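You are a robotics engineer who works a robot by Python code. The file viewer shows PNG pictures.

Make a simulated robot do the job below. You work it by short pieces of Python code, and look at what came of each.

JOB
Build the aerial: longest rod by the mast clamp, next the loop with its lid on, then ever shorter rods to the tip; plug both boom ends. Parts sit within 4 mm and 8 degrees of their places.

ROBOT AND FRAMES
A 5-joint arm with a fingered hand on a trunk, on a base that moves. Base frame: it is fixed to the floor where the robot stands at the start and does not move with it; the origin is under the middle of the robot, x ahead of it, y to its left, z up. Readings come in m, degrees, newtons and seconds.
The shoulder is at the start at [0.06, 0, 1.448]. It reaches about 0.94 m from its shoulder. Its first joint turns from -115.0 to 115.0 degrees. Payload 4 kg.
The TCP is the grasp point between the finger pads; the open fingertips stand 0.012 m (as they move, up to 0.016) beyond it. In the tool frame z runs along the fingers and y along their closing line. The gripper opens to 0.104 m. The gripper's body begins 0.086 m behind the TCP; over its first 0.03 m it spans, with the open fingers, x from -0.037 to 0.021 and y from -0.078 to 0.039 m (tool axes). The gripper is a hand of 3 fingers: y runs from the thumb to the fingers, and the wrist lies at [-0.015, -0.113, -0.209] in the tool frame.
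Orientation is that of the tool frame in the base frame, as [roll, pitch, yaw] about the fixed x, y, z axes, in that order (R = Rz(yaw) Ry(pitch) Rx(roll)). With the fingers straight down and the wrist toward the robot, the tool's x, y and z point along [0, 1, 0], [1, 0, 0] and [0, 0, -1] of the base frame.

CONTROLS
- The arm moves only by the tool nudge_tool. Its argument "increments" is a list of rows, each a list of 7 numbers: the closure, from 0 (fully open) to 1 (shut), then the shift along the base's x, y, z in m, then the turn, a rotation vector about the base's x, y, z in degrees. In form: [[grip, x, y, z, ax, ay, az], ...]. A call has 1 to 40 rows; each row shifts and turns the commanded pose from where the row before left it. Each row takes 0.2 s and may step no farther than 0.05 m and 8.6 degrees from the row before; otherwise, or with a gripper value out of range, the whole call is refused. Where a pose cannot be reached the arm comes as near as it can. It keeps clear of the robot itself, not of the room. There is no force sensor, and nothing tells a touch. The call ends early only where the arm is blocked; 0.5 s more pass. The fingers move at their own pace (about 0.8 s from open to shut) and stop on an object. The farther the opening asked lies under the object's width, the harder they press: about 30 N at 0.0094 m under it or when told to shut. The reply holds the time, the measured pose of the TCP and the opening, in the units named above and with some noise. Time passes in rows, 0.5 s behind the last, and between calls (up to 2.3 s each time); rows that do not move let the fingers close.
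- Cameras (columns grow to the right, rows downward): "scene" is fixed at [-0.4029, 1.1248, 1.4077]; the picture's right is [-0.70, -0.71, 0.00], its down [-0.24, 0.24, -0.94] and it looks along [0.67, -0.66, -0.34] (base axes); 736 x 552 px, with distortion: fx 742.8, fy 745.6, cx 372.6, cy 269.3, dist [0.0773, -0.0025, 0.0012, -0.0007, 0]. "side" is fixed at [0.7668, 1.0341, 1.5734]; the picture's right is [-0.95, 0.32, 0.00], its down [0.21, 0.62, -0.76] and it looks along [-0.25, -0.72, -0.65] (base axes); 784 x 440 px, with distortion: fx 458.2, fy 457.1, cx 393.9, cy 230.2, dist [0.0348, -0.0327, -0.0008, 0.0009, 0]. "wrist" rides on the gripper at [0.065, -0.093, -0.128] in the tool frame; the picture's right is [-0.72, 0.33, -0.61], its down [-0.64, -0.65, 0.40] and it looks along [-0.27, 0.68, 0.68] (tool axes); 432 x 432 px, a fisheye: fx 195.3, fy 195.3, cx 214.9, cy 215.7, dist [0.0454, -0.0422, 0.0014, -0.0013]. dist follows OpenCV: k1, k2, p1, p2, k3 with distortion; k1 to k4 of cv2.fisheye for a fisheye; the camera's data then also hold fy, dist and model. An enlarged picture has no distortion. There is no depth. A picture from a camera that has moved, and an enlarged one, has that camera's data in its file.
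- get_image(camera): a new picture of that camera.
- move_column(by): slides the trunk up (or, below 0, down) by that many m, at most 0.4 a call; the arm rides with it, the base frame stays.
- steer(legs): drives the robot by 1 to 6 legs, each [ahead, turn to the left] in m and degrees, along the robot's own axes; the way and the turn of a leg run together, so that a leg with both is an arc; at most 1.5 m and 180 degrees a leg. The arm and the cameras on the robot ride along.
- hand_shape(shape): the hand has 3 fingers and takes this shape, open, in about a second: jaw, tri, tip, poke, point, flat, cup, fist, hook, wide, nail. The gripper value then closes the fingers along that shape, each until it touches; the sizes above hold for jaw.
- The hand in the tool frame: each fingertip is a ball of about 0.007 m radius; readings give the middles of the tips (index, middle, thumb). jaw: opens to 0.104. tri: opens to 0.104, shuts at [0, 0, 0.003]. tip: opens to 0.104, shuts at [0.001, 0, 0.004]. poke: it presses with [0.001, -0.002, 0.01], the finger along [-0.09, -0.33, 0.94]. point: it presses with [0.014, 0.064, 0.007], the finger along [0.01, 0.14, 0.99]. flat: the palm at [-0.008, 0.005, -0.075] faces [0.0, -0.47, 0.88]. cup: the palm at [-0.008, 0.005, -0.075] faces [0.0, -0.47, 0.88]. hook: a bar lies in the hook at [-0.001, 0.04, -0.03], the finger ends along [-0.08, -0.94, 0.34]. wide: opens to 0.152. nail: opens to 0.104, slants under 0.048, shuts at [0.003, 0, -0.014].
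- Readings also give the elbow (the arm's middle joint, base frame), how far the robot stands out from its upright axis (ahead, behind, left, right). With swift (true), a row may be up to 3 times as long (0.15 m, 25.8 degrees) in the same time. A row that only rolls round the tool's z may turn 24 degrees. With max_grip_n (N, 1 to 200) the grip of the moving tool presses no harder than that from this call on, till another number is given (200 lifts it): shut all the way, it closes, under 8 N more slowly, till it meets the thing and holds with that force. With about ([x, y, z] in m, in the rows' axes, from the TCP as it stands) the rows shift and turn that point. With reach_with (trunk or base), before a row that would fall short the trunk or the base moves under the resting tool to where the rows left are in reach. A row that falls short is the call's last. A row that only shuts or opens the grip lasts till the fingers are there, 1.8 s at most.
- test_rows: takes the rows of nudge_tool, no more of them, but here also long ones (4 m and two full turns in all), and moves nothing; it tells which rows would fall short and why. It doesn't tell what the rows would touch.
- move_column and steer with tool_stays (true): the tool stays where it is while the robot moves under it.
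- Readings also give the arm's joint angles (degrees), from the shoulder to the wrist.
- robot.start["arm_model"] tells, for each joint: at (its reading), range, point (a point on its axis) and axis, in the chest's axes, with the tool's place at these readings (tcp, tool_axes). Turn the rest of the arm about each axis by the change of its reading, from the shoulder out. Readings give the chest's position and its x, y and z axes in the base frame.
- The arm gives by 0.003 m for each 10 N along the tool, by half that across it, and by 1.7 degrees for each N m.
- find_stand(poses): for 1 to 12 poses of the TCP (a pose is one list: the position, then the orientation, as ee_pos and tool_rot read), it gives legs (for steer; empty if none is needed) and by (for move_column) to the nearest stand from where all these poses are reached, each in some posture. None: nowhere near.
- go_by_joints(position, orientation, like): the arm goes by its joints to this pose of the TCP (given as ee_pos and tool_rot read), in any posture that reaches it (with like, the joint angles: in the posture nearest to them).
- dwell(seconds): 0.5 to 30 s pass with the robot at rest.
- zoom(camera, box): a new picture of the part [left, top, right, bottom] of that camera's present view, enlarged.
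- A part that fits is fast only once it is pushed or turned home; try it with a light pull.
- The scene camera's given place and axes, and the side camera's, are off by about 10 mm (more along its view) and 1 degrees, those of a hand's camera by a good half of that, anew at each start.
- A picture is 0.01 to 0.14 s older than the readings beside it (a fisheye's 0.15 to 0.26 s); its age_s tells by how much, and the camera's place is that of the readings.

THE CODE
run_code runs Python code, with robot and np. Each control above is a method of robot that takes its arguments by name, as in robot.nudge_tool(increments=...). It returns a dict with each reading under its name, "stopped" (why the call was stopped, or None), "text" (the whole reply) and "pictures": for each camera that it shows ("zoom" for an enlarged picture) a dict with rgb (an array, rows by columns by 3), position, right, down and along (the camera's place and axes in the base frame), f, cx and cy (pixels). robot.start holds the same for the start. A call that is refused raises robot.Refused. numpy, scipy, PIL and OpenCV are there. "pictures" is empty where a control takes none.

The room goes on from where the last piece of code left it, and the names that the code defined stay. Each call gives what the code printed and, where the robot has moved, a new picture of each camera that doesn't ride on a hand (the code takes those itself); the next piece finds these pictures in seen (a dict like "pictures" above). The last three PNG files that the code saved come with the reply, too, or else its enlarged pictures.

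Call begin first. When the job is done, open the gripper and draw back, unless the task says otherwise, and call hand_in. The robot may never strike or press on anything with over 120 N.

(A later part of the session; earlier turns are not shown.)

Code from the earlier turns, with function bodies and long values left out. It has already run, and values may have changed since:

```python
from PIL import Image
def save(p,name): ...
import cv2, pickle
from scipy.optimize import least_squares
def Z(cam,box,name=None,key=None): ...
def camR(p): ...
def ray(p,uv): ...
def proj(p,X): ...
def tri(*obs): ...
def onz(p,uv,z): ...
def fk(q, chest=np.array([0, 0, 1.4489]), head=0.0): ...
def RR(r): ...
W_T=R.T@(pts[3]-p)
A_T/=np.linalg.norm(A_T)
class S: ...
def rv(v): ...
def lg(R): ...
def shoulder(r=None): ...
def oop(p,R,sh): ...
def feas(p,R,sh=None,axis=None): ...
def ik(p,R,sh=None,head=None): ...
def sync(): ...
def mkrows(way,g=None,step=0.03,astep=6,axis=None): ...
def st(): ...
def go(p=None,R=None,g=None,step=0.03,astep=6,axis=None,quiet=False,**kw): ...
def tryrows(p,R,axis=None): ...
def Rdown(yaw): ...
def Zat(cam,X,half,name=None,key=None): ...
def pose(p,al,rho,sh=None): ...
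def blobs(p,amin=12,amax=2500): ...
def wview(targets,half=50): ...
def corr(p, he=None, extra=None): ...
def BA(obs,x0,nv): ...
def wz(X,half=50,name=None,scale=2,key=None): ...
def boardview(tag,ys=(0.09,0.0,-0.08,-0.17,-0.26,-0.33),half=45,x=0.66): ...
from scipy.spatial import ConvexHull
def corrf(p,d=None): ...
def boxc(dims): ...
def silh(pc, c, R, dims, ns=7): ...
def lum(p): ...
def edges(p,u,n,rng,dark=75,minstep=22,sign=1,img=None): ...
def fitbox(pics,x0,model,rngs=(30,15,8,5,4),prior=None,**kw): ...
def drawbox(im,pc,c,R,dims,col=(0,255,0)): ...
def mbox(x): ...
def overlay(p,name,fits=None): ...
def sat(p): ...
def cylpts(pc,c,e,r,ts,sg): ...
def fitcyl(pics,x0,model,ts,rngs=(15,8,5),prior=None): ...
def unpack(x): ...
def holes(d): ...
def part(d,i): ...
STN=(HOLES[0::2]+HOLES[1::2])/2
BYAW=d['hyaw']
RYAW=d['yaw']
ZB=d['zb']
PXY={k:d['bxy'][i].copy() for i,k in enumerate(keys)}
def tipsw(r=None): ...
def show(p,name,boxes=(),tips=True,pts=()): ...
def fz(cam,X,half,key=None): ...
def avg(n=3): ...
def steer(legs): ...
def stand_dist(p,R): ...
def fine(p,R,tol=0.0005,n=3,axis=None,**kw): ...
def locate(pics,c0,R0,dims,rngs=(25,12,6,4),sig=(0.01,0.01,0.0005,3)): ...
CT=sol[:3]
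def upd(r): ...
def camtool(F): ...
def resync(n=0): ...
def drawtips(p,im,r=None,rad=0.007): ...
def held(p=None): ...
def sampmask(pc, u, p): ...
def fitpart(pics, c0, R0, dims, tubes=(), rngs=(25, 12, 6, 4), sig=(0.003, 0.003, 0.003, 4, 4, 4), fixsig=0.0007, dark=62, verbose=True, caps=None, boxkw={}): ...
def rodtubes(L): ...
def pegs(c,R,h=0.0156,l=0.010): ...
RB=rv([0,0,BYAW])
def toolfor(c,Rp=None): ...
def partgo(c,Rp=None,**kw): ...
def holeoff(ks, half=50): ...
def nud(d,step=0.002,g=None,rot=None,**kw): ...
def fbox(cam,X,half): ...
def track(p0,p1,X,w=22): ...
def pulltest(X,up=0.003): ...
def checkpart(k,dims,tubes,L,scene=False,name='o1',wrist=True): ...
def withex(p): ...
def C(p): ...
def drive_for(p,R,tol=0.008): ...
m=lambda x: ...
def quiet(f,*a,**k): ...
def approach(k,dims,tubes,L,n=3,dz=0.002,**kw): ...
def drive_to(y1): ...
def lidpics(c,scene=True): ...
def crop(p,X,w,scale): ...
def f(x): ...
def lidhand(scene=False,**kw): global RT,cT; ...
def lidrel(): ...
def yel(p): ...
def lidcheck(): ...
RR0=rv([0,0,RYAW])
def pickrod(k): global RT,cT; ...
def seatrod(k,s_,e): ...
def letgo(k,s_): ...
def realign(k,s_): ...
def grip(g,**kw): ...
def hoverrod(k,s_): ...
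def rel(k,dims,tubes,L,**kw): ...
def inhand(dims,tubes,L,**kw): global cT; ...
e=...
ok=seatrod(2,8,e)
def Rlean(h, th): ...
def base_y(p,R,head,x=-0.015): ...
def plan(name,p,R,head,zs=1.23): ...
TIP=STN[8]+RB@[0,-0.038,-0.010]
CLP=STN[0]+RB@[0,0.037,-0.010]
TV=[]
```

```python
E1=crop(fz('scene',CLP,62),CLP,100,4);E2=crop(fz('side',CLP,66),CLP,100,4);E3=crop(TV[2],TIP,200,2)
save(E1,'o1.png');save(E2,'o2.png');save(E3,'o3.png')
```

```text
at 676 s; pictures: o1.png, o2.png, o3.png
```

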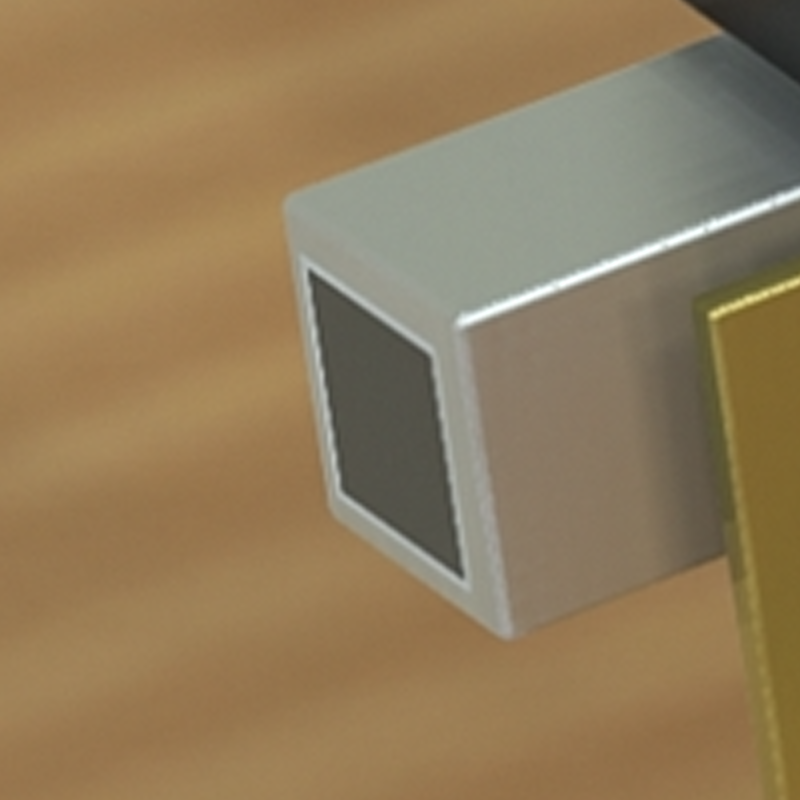

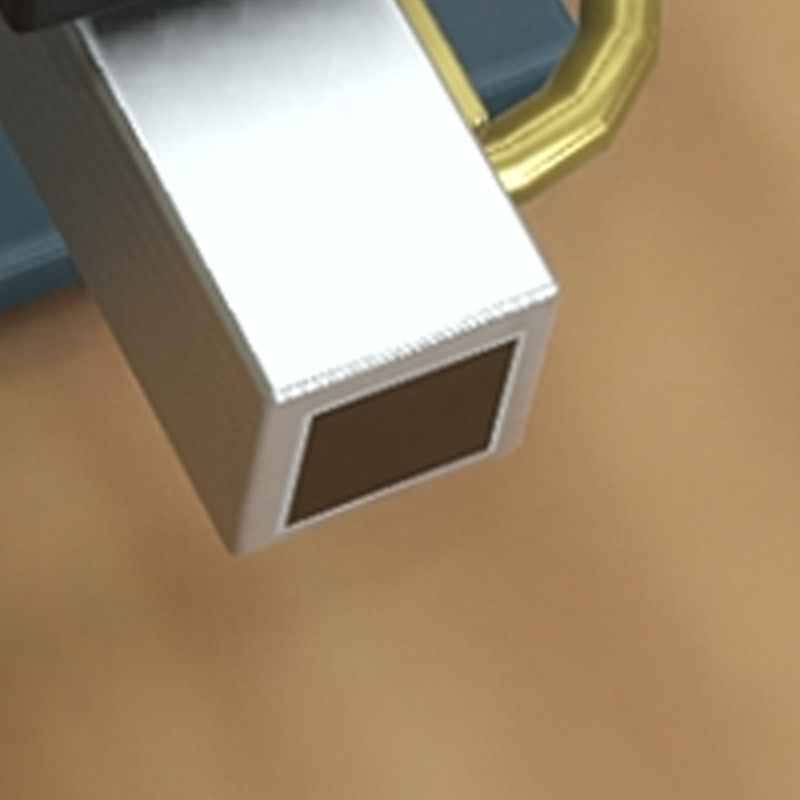

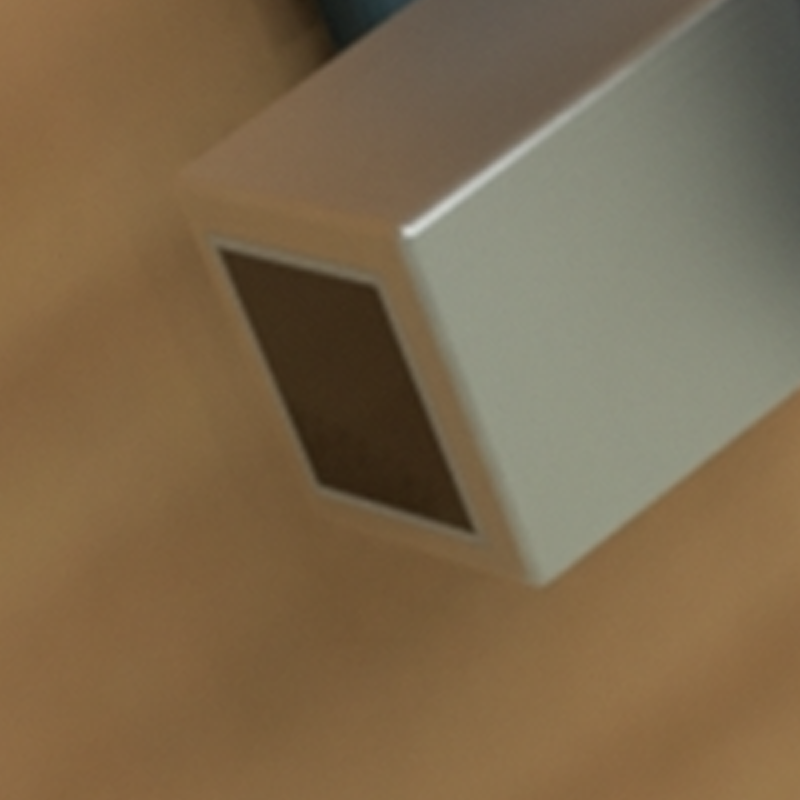

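```python
h1=[(307,265),(431,353),(464,581),(340,490)];h2=[(313,415),(517,339),(488,448),(285,528)]
Xs=np.array([tri((C(E1),a_),(C(E2),b_))[0] for a_,b_ in zip(h1,h2)]);print(((Xs-STN[0])@RB*1000).round(1))
o1_=[(283,200),(460,322),(510,640)];o2_=[(273,403),(560,293),(521,447)]
print((np.array([tri((C(E1),a_),(C(E2),b_))[0]-STN[0] for a_,b_ in zip(o1_,o2_)])@RB*1000).round(1))
m=lambda x:(TIP+RB@x[:3],RB,np.array([x[3],0.0001,x[3]]))
o=fitbox(TV[1:],[0,-0.0005,-0.001,0.015],m,rngs=(20,10,6,4),dark=90,minstep=20);print(o)
m=lambda x:(CLP+RB@x[:3],RB,np.array([x[3],0.0001,x[3]]))
o=fitbox([E1,E2],[0,0.0,-0.001,0.015],m,rngs=(30,20,10,6),dark=100,minstep=20);print(o)
# tip's top corners from the three wrist views (600 px tiles -> 864)
k=864/600
for uvs in ([(308,318),(914-600,299),(1499-1200,270)],[(407,308),(992-600,369),(1549-1200,392)]):
    X,e_=tri(*[(C(z),np.array(uv)*k) for z,uv in zip(TV,uvs)]);print(((X-STN[8])@RB*1000).round(1),e_)
```

```text
[[  8.   38.1  -3.7]
 [ -7.   38.2  -3.8]
 [ -7.2  38.2 -18.9]
 [  8.1  38.2 -18.9]]
[[ 11.1  37.7  -0.8]
 [-10.1  37.6  -0.8]
 [-10.5  37.5 -21.9]]
(array([-0.0012, -0.0015, -0.0025,  0.0151]), 2, 0.1943478937448107, 79)
(array([ 0.0003,  0.0011, -0.0012,  0.0149]), 2, 1.0337091440055648, 106)
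[-11.1 -38.5  -0.6] 0.0009329774169005241
[ 10.3 -38.1  -0.7] 0.0008322443853967426
at 676 s; pictures: none, as the robot has not moved
```

```python
TIP=STN[8]+RB@[-0.0002,-0.0382,-0.0113];CLP=STN[0]+RB@[0.0003,0.0381,-0.0112]
PD=np.array([0.0212,0.0212,0.0116])
def inpoly(u,hull,margin=2):
    return np.array([cv2.pointPolygonTest(hull.astype(np.float32),(float(a_),float(b_)),True)>-margin for a_,b_ in u])
def fitmulti(pics,c0,R0,boxes,rngs=(20,12,6,4),sig=(.003,.003,.003,5,5,5),fixsig=0.0007,dark=66,masktips=True,verbose=True,extra=None):
    pcs=[C(p) for p in pics];x=np.zeros(12);sig=np.array(sig)
    def mod(x,p):
        c=c0+x[:3];cam=p.get('cam')
        if cam=='side':c=c+x[6:9]
        if cam=='scene':c=c+x[9:12]
        return c,rv(x[3:6])@R0
    for rng0 in rngs:
        data=[]
        for p,pc in zip(pics,pcs):
            c,R=mod(x,p);dist=np.linalg.norm(c-pc['position']);ppm=pc['f']/dist/1000;rng=max(3,int(round(rng0*min(1,ppm/9))))
            hulls=[]
            for off,dm in boxes:
                u=proj(pc,c+(np.array(off)+boxc(dm))@R.T);hulls.append(u[ConvexHull(u).vertices])
            pt,Rt=camtool(p) if p.get('cam')=='wrist' else (S.m,S.mR);tw=pt+np.array(S.r['fingertips'])[[0,2]]@Rt.T
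            for i,(off,dm) in enumerate(boxes):
                dm=np.array(dm);s_,n=silh(pc,c+R@np.array(off),R,dm)
                if len(s_)==0:continue
                Xp=np.array(off)+s_*dm/2;u=proj(pc,c+Xp@R.T);keep=np.ones(len(u),bool)
                for j,h in enumerate(hulls):
                    if j!=i:keep&=~inpoly(u,h,0.5*ppm)
                if masktips:
                    for T_,rad in zip(tw,(0.0075,0.0095)):
                        dT=np.linalg.norm(T_-pc['position'])
                        if dT<dist+0.004:keep&=np.linalg.norm(u-proj(pc,T_),axis=1)>pc['f']*rad/dT
                e,ok=edges(p,u,n,rng,dark=dark);ok&=keep
                if ok.sum()>1:data.append((p,pc,Xp[ok],n[ok],e[ok]))
        if not data: print('NO EDGES');S.fitx=x;S.nfit=0;return c0,R0
        def f(x):
            res=[]
            for p,pc,Xp,n,e in data:
                c,R=mod(x,p);res.append((1 if p.get('cam')=='wrist' else 1.5)*((proj(pc,c+Xp@R.T)-e)*n).sum(1))
            res=np.concatenate(res)/max(1.5,rng0/4);res=np.sign(res)*np.sqrt(np.log1p(res**2))
            return np.r_[res*0.7,x[:6]/sig,x[6:]/fixsig]
        s=least_squares(f,x,x_scale=np.r_[[1e-3]*3,[1]*3,[1e-3]*6]);x=s.x
    cov=np.linalg.inv(s.jac.T@s.jac);S.nfit=len(s.fun)-12
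    if verbose:print('fit d mm',(x[:3]*1000).round(1),'deg',x[3:6].round(1),'sd',(np.sqrt(np.diag(cov))[:6]*[1e3,1e3,1e3,1,1,1]).round(2),'cams',(x[6:]*1000).round(1),'n',S.nfit,'med',np.median(abs(s.fun)).round(2))
    S.fitx=x;return c0+x[:3],rv(x[3:6])@R0
HEAD=[((0,0,0),PD)];PLUG=[((0,0,0),PD),((0,0,-0.0108),np.array([0.014,0.014,0.010]))]
def showm(p,name,c,R,boxes,more=(),tips=True):
    cam=p.get('cam');c=c+(S.fitx[6:9] if cam=='side' else S.fitx[9:12] if cam=='scene' else 0)
    return show(p,name,[(c+R@np.array(o_),R,dm) for o_,dm in boxes]+list(more),tips=tips)
go(*pose([0.55,0.0,0.98],37,0),g=0.6,quiet=True);resync()
c1=np.array([*PXY['p1'],ZB+0.006]);R0=Rlean(RYAW,-35);Rp=feas(c1,R0,S.sh,axis=R0[:,1]);print(lg(Rp@Rdown(RYAW).T))
pg=np.array([*PXY['p1'],0.8283])-Rp@[0.0008,0,0.0033];print(ik(pg,Rp))
go(pg+[0,0,0.09],Rp,quiet=True);resync();go(pg+[0,0,0.022],Rp,step=0.015);resync();print(S.tips)
ps=[wz(c1,36),fz('scene',c1,62),fz('side',c1,66)]
c,R=fitmulti(ps,c1,RR0,HEAD,sig=(.003,.003,.001,.2,.2,3))
showm(ps[0],'o1',c,R,HEAD);showm(ps[1],'o2',c,R,HEAD)
```

```text
[-35.6489  -0.6028   0.    ]
(array([ 17.2,  77.4,  54.1,  -1. , -50. ]), 0.006, 0.652)
t 685.9 pos [0.669, -0.3507, 0.8534] err mm [ 0.7  0.7 -0. ] rot err [-0.2  0.   0.1] gap 0.042 q [17.1, 74.1, 0.0, 57.0, 0.0, -0.8, -50.0] base [-0.0088, 0.1492, -19.5] chest z 1.1793
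[[-0.0003  0.0274  0.0042]
 [-0.0092 -0.0042 -0.0468]
 [-0.0001 -0.0293  0.0031]]
fit d mm [-0.1 -1.  -1.2] deg [-0.   0.   0.8] sd [0.33 0.43 0.27 0.19 0.19 0.75] cams [-0.5 -0.3  0.5 -0.3 -0.3  0.2] n 80 med 0.17
at 686 s; pictures: scene, side, o1.png, o2.png
```

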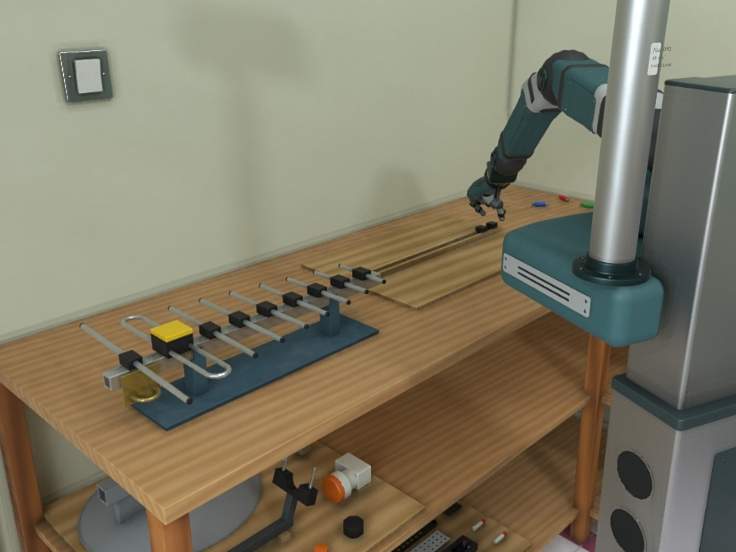

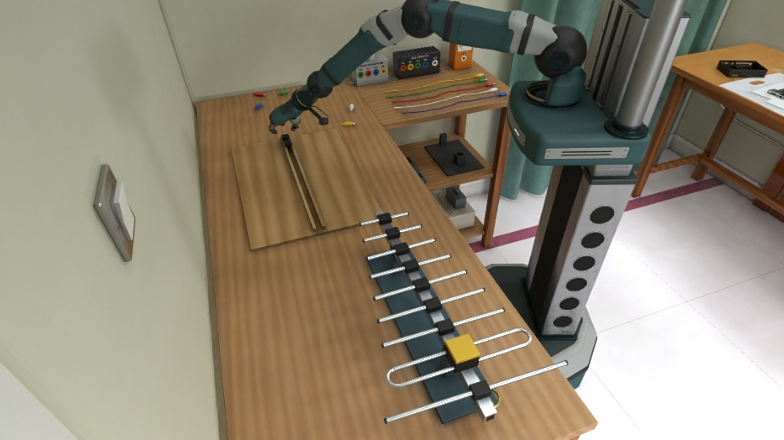

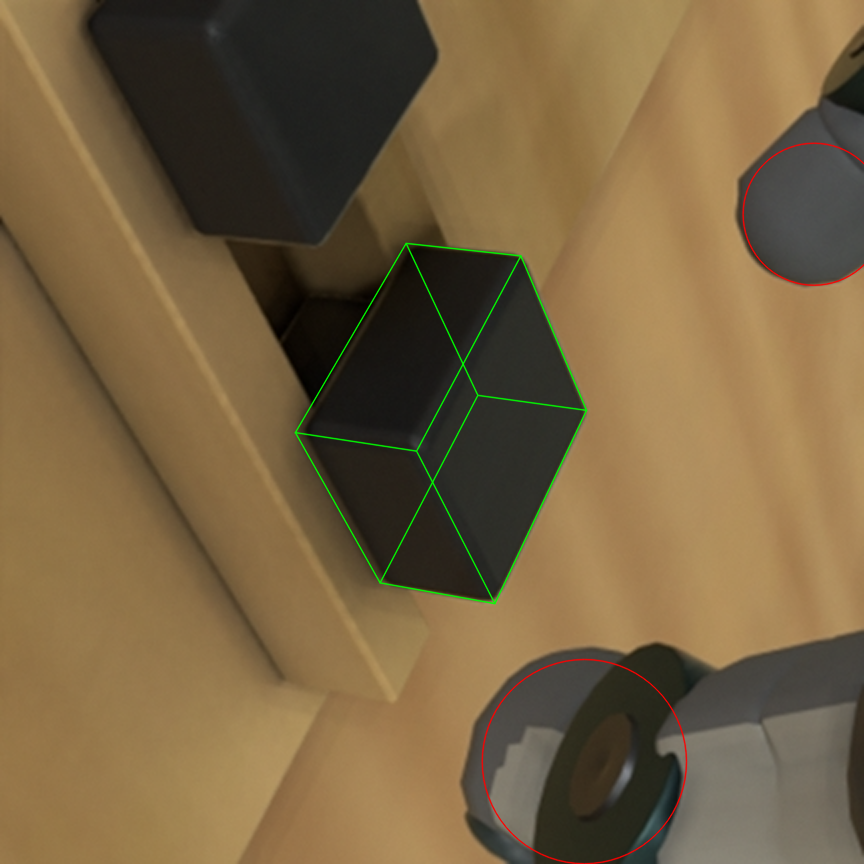

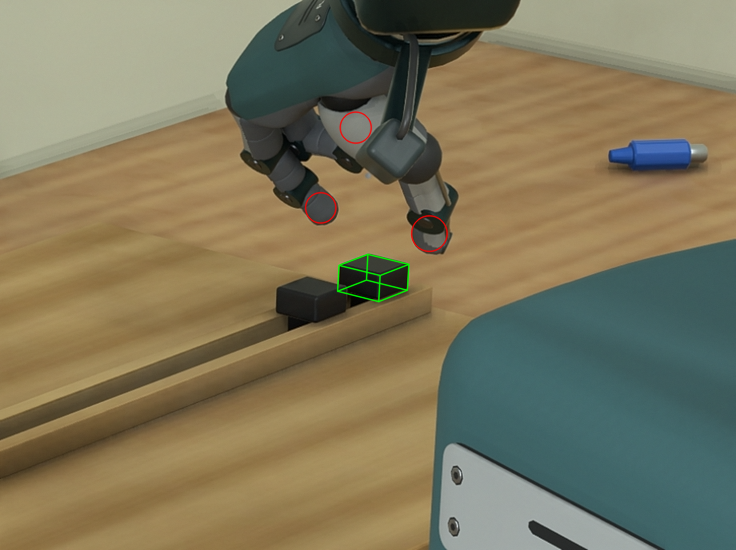

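```python
c1=np.array([0.6682,-0.3532,0.8255])
pg=np.array([c1[0],c1[1],0.8279])-Rp@[0.0008,0,0.0033]
go(pg+[0,0,0.008],Rp,step=0.007,quiet=True);resync();d=pg-S.m;nud(np.r_[0.7*d[:2],-0.008+0.7*(d[2]+0.008)],step=0.004);resync();print((S.m-pg)*1000)
grip(1.0,max_grip_n=6);r=grip(1.0,max_grip_n=12);resync();print(r['finger_gap'],S.tips[[0,2]],(tipsw()[[0,2]]-c1)*1000)
cT=S.mR.T@(c1-S.m);RT=S.mR.T@RR0
nud([0,0,0.016],step=0.004);go(S.p+[0,0,0.04],step=0.015,quiet=True)
def plughand(scene=True,side=True,**kw):
    global cT,RT
    resync();c,R=held();ps=[wz(c,36)]+([fz('scene',c,62)] if scene else [])+([fz('side',c,66)] if side else []);c,R=held(ps[0])
    c,R=fitmulti(ps,c,R,PLUG,**kw);pt,Rt=camtool(ps[0]);cT=Rt.T@(c-pt);RT=Rt.T@R
    print('cT',(cT*1000).round(1),'stub dir',(-R[:,2]).round(3),'gap',S.r['finger_gap'])
    showm(ps[0],'o1',c,R,PLUG)
    for i,p_ in enumerate(ps[1:]):showm(crop(p_,c,100,4),f'o{i+2}',c,R,PLUG)
    S.ps=ps;return c,R
plughand();
```

```text
[-0.7849  1.1597 -0.5724]
0.016 [[ 0.0003  0.015   0.0039]
 [ 0.0001 -0.0166  0.0037]] [[ 14.8398   0.0395   1.6826]
 [-16.7543  -0.5895   1.9171]]
fit d mm [ 0.7 -1.4 -1.5] deg [ 0.   1.1 -0.5] sd [0.25 0.29 0.21 0.56 0.64 0.99] cams [-1.3  0.   0.1 -0.5 -0.5  0.2] n 95 med 0.27
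cT [0.6 1.1 7.4] stub dir [-0.019  0.001 -1.   ] gap 0.0171
at 695 s; pictures: scene, side, o1.png, o2.png, o3.png
```

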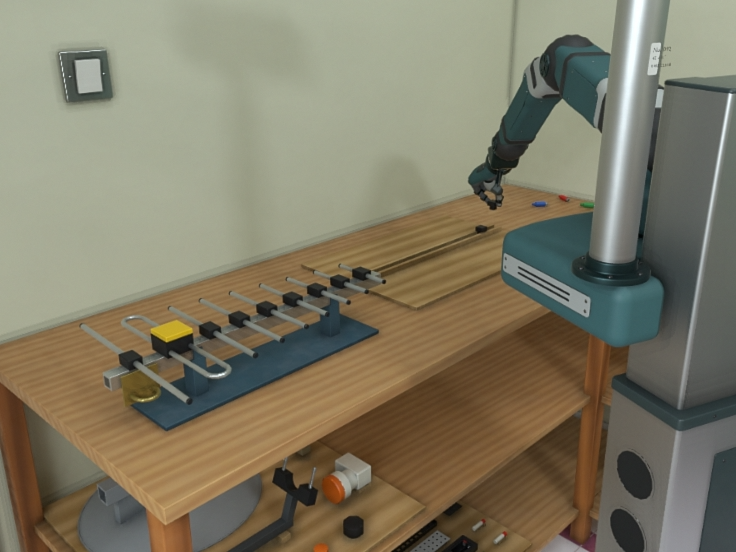

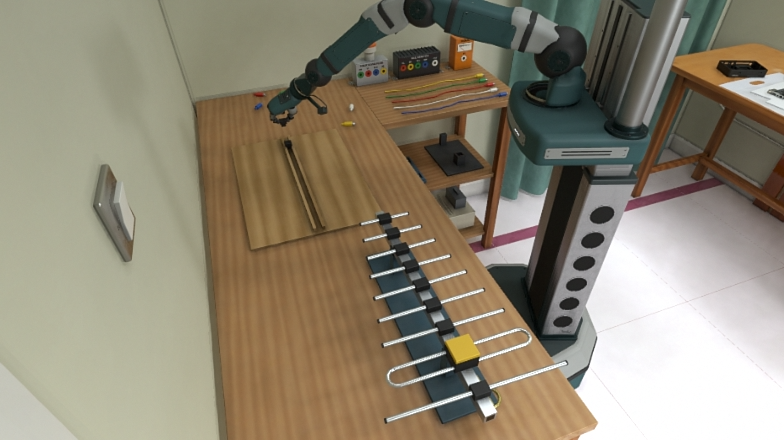

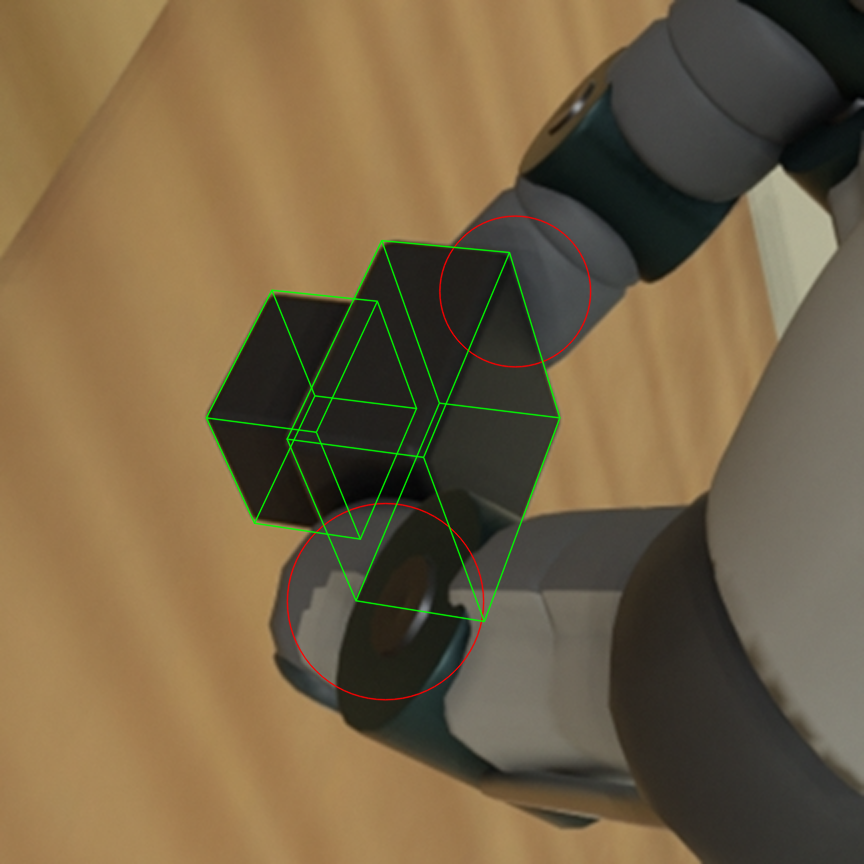

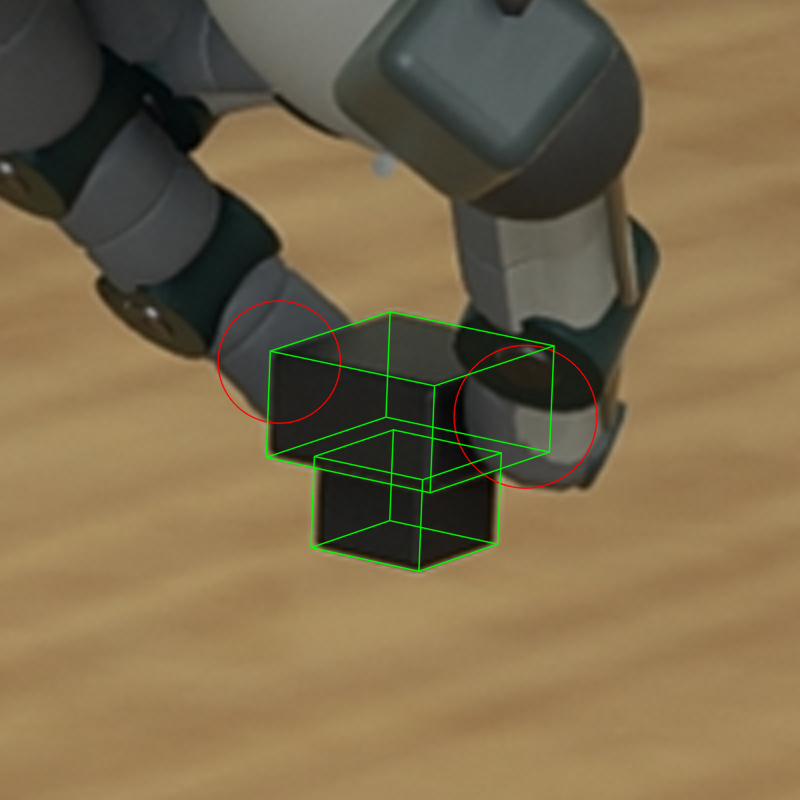

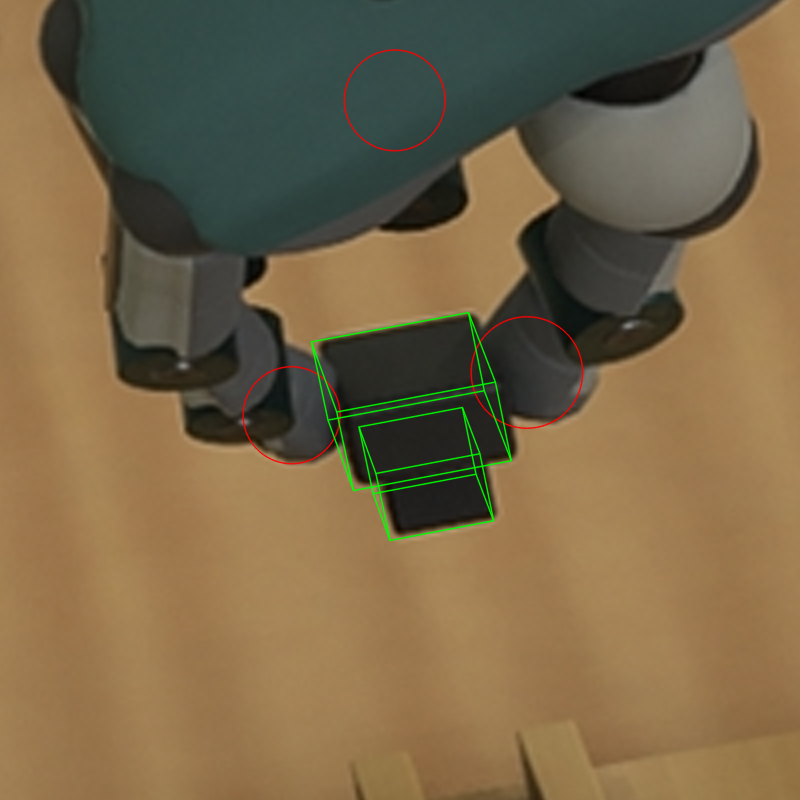

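```python
def lean_at(p,th,sh=None):
    sh=S.sh if sh is None else sh
    phi=np.degrees(np.arctan2(p[1]-sh[1],p[0]-sh[0]));h=phi-np.degrees(np.arctan2(0.7986*np.sin(np.radians(th)),0.6018))
    return feas(np.array(p,float),Rlean(h,th),sh,axis=[0,0,1])
spot=np.array([0.56,0.0,0.819])
go([0.60,-0.25,0.95],lean_at([0.60,-0.25,0.95],-30),quiet=True)
for p,th in(([0.57,-0.1,0.95],-10),([0.56,0,0.95],15),([0.56,0,0.93],35),([0.56,0,0.89],54)):
    R=lean_at(p,th);go(p,R,quiet=True)
st();c,R=plughand();print(lg(R),R[:,1],ik(S.p-[0,0,0.068],S.R))
```

```text
t 703.2 pos [0.5593, 0.0014, 0.8871] err mm [-0.7  1.4 -2.9] rot err [0.1 0.5 0.2] gap 0.0166 q [-1.0, 52.4, 0.0, 129.0, 0.0, -63.0, 66.3] base [-0.0088, 0.1492, -19.5] chest z 1.1793
fit d mm [-1.1  0.7  1.2] deg [-0.8 -2.3 -1.1] sd [0.34 0.16 0.36 0.9  0.81 0.56] cams [-0.6 -0.5  1.  -0.4 -0.6  0.5] n 86 med 0.27
cT [1.1 0.  6.2] stub dir [0.909 0.416 0.021] gap 0.0166
[ 79.7584 -52.0457 -49.7619] [-0.0256  0.005   0.9997] (array([ -0.9,  64.9, 121.6, -68. ,  66.3]), 0.0, 0.404)
at 704 s; pictures: scene, side, o1.png, o2.png, o3.png
```

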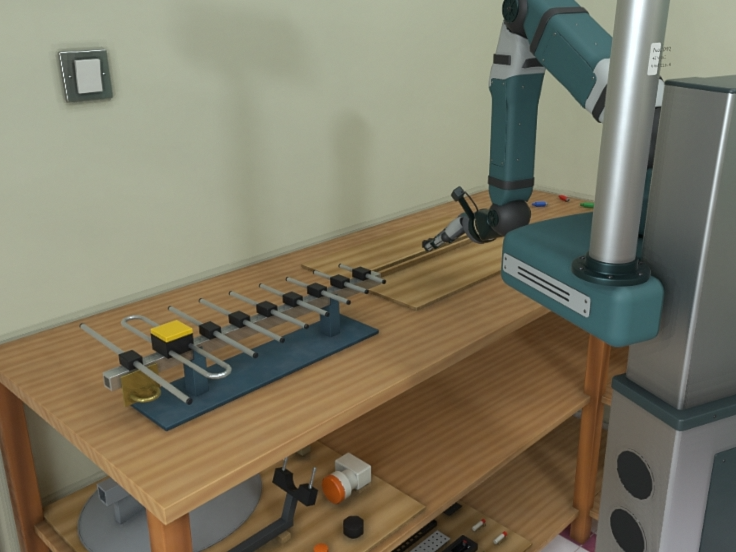

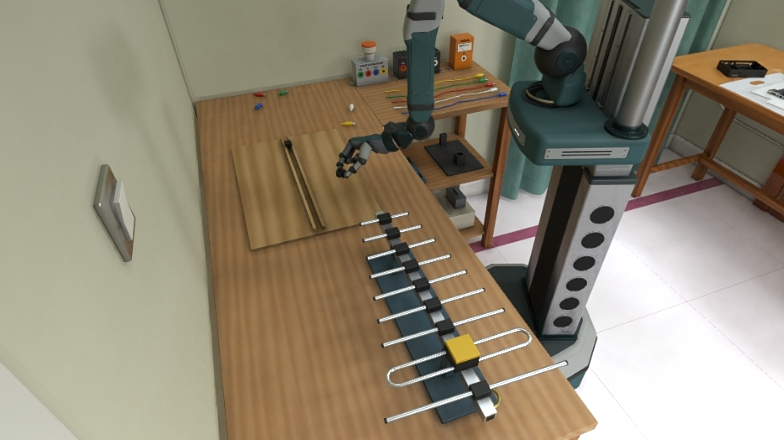

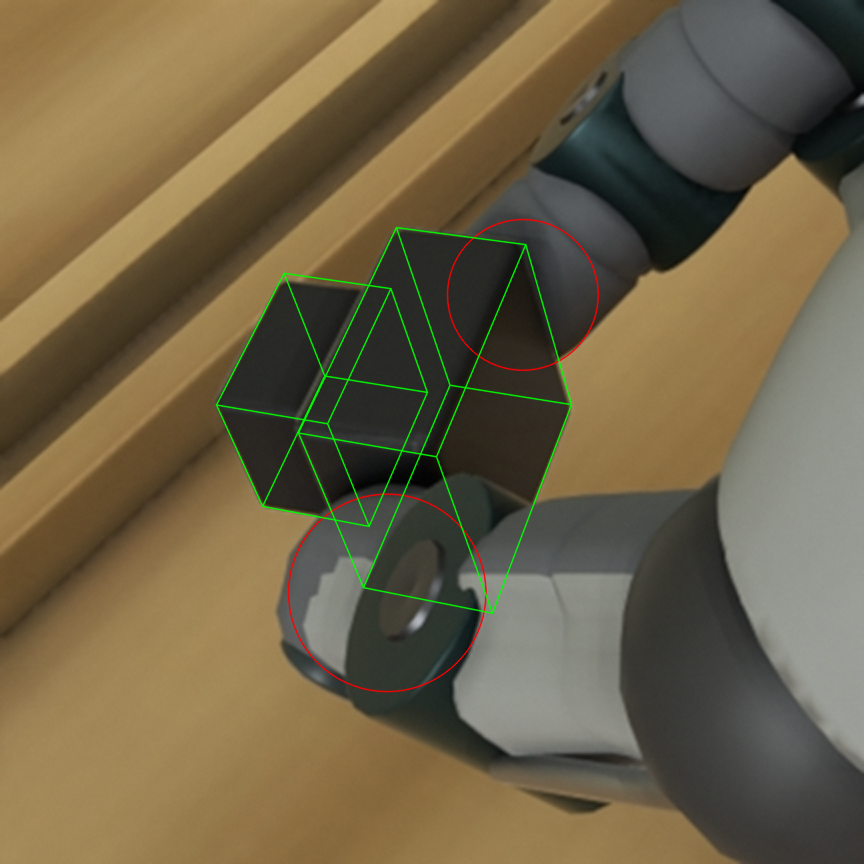

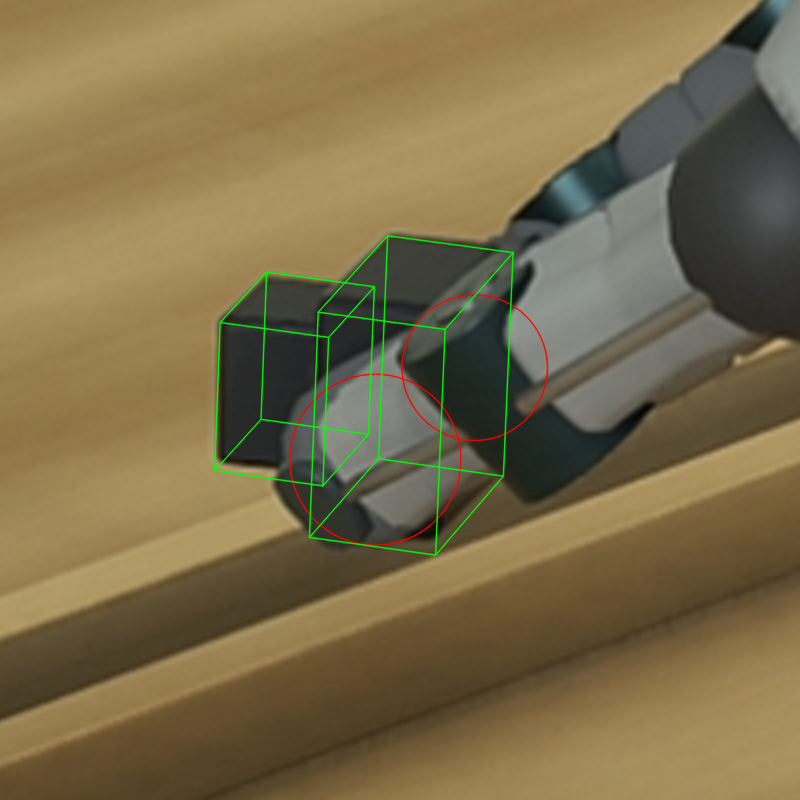

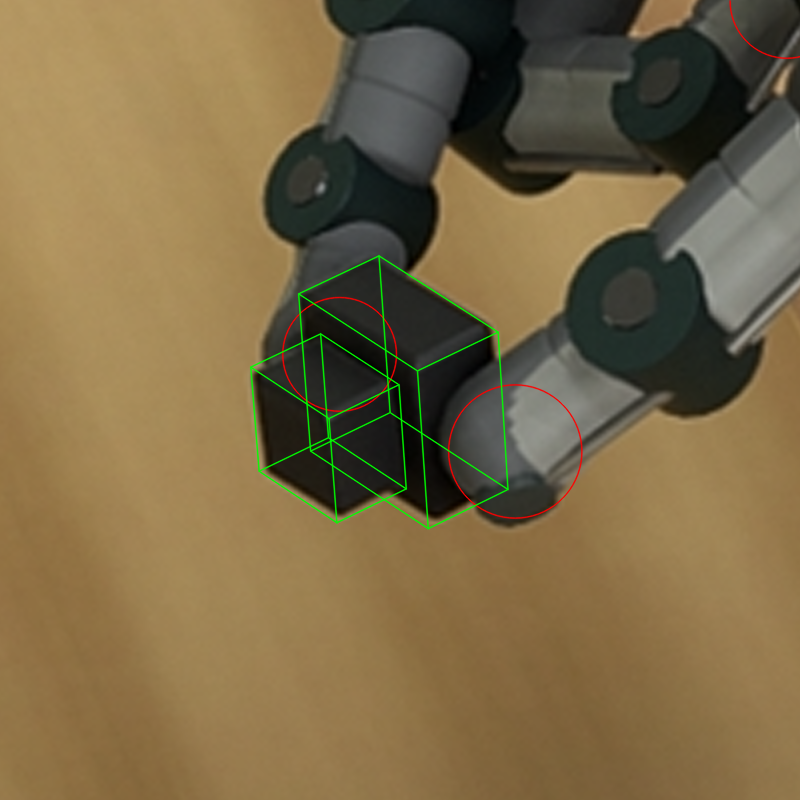

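```python
c,R=held();go(S.p+[0,0,0.833-c[2]],step=0.012,quiet=True);resync();c,R=held();print(c)
nud([0,0,0.8184-c[2]],step=0.003);c,R=plughand();print(c)
grip(0.6);resync();nud([0,0,0.02],step=0.005);go(S.p+[0,0,0.03],quiet=True);resync()
ps=[wz(c,36),fz('scene',c,62),fz('side',c,66)]
cq,Rq=fitmulti(ps,c,R,PLUG);print(cq,-Rq[:,2],Rq[:,1])
showm(ps[0],'o1',cq,Rq,PLUG);showm(crop(ps[1],cq,100,4),'o2',cq,Rq,PLUG);showm(crop(ps[2],cq,100,4),'o3',cq,Rq,PLUG)
```

```text
[0.564  0.0038 0.8345]
fit d mm [-1.6  0.9  1.9] deg [-1.4  1.3 -2.1] sd [0.46 0.25 0.5  0.99 1.08 0.81] cams [ 0.4 -0.7  0.8 -0.  -0.4  0.8] n 71 med 0.27
cT [ 2.  -1.4  4.2] stub dir [ 0.925  0.381 -0.009] gap 0.0166
[0.5628 0.0044 0.8188]
fit d mm [ 0.6 -0.4  0.3] deg [0.3 0.1 3.7] sd [0.41 0.36 0.62 1.68 1.38 1.05] cams [ 0.1 -0.1  0.1 -0.4 -0.2 -0.2] n 53 med 0.16
[0.5635 0.0039 0.8191] [ 0.8982  0.4395 -0.0078] [-0.0031  0.0243  0.9997]
at 712 s; pictures: scene, side, o1.png, o2.png, o3.png
```

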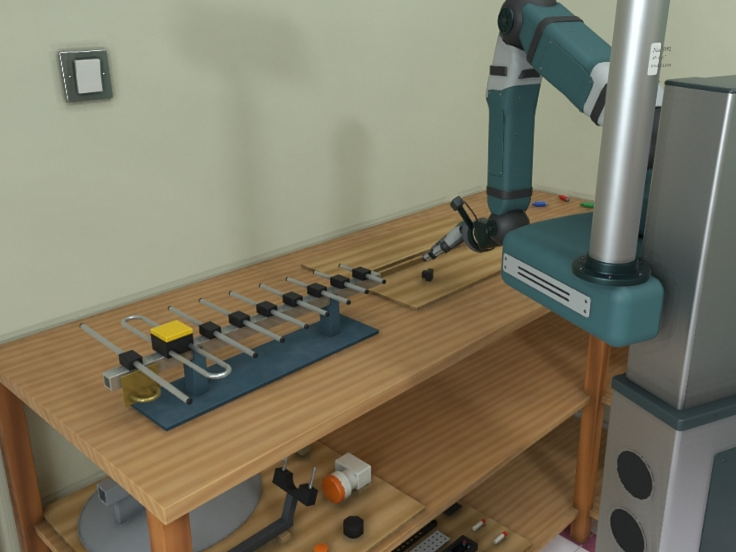

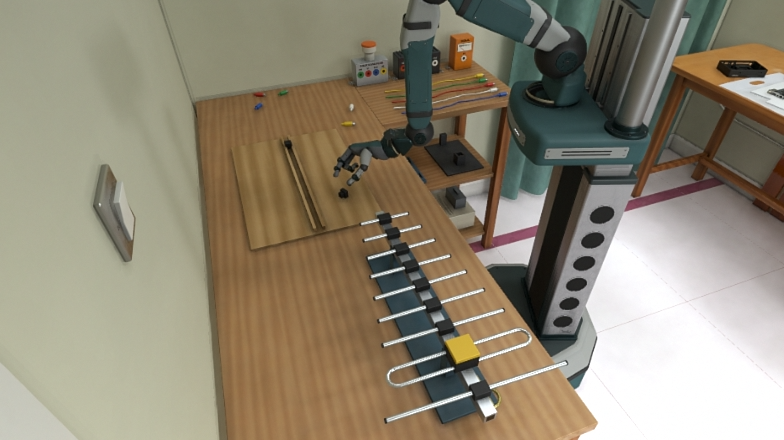

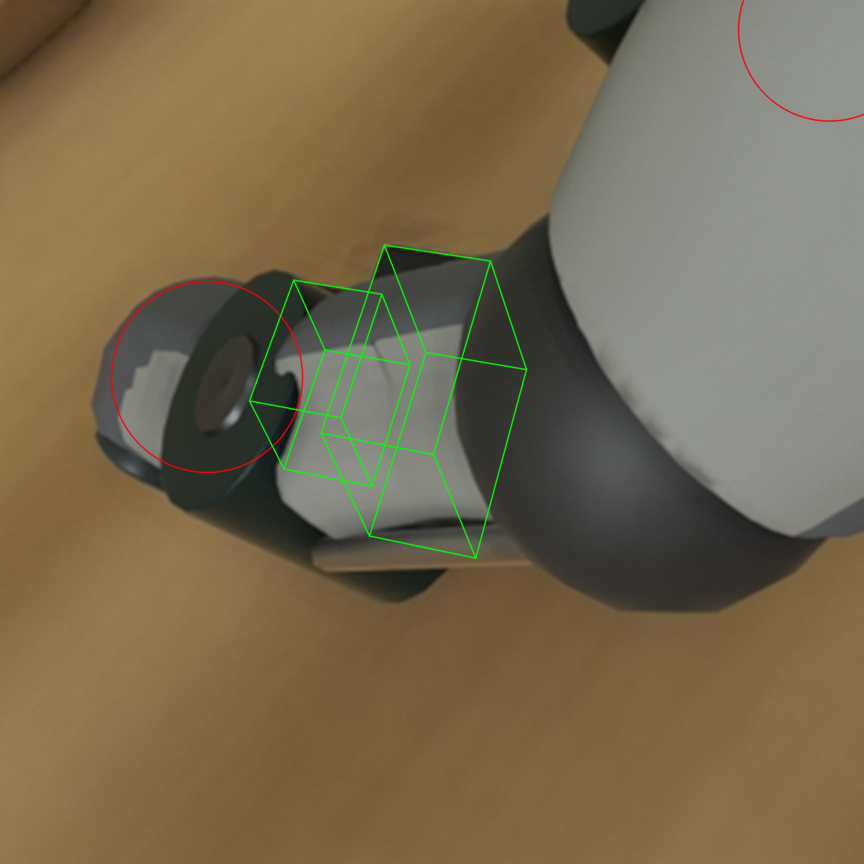

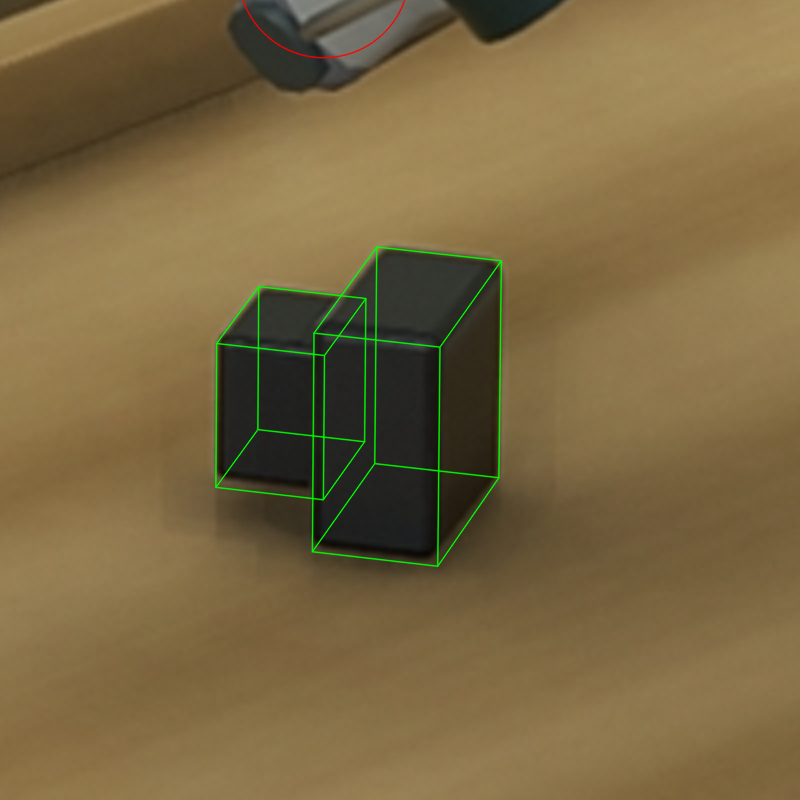

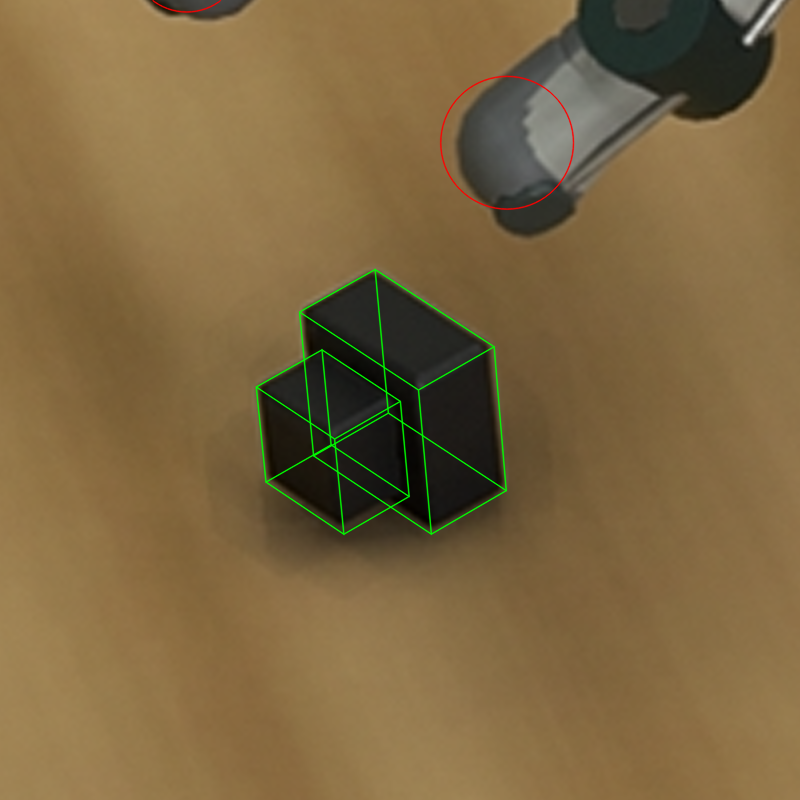

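```python
def turn_to(h):
    d=h-S.r['robot x, y, heading'][2]
    if abs(d)>0.3: steer([[0,float(d)]])
def park(phi,r=0.55,z=1.03):
    p=np.r_[S.sh[:2]+r*np.array([np.cos(np.radians(phi)),np.sin(np.radians(phi))]),z];go(*pose(p,37,0),quiet=True);resync()
go([0.56,0,0.97],lean_at([0.56,0,0.97],30),quiet=True);go([0.56,0.02,1.03],lean_at([0.56,0.02,1.03],0),quiet=True)
park(30);turn_to(-89)
hq=np.degrees(np.arctan2(-Rq[1,2],-Rq[0,2]))-90;cq[2]=0.8188
Rg2=Rlean(hq,18);pg=cq-Rg2@[0.0008,0,0.0033]
drive_for(pg,Rg2);Rp=feas(pg,Rg2,S.sh,axis=Rg2[:,1]);print(hq,ik(pg,Rp),tryrows(pg+[0,0,0.1],Rp))
```

```text
base [-0.0133, 0.1483, -88.4] tcp [ 0.4211 -0.2496  1.0294]
base [-0.017, 0.5359, -89.1] tcp [0.4099 0.1316 1.0297]
stand error 0.0051
-63.929664659781054 (array([-47.2,  73.1,  62.1,   4.3,  28. ]), 0.0, 0.633) every row is in reach
fingertips at the last pose, as now bent (base frame): [[0.574, -0.023, 0.918], [0.538, -0.005, 0.964], [0.549, 0.028, 0.919]]
at 726 s; pictures: scene, side
```

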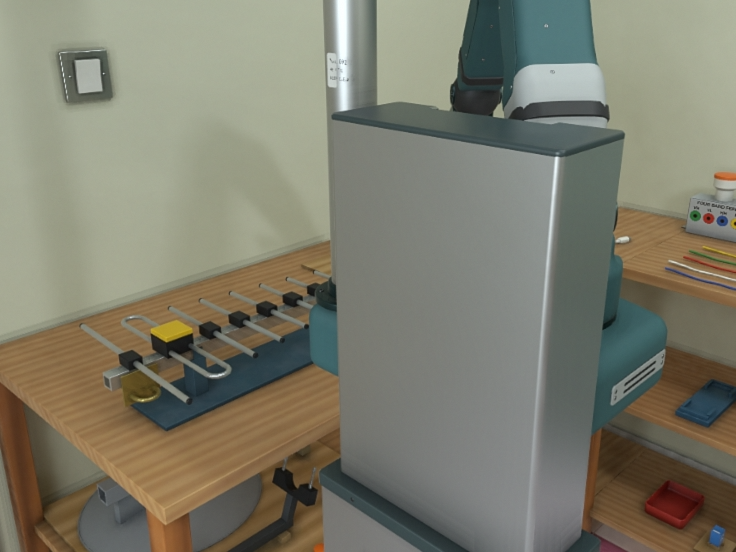

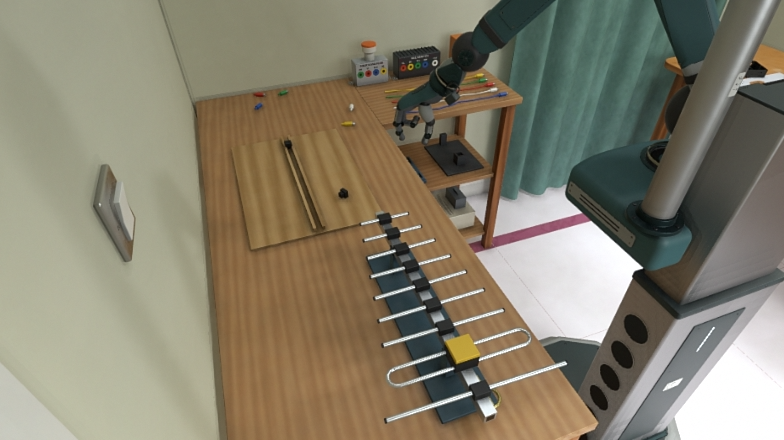

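```python
go(pg+[0,0,0.15],Rp,quiet=True);go(pg+[0,0,0.07],Rp,quiet=True);resync();go(pg+[0,0,0.026],Rp,step=0.015,quiet=True);resync()
Rq=rv([0,0,hq])@rv([90,0,0]);print(-Rq[:,2],Rq[:,1])
ps=[wz(cq,36),fz('side',cq,66)]
c,R=fitmulti(ps,cq,Rq,PLUG,sig=(.002,.002,.0007,.3,.3,4),dark=55);print(c,-R[:,2])
showm(ps[0],'o1',c,R,PLUG);showm(crop(ps[1],c,100,4),'o2',c,R,PLUG)
```

```text
[ 0.8983  0.4395 -0.    ] [0. 0. 1.]
fit d mm [ 0.4 -1.3 -0.3] deg [-0.2  0.4 -0.2] sd [0.1  0.31 0.49 0.29 0.25 0.45] cams [-0.4  0.1 -0.1  0.   0.   0. ] n 78 med 0.38
[0.5639 0.0026 0.8185] [ 0.8998  0.4363 -0.0071]
at 731 s; pictures: scene, side, o1.png, o2.png
```

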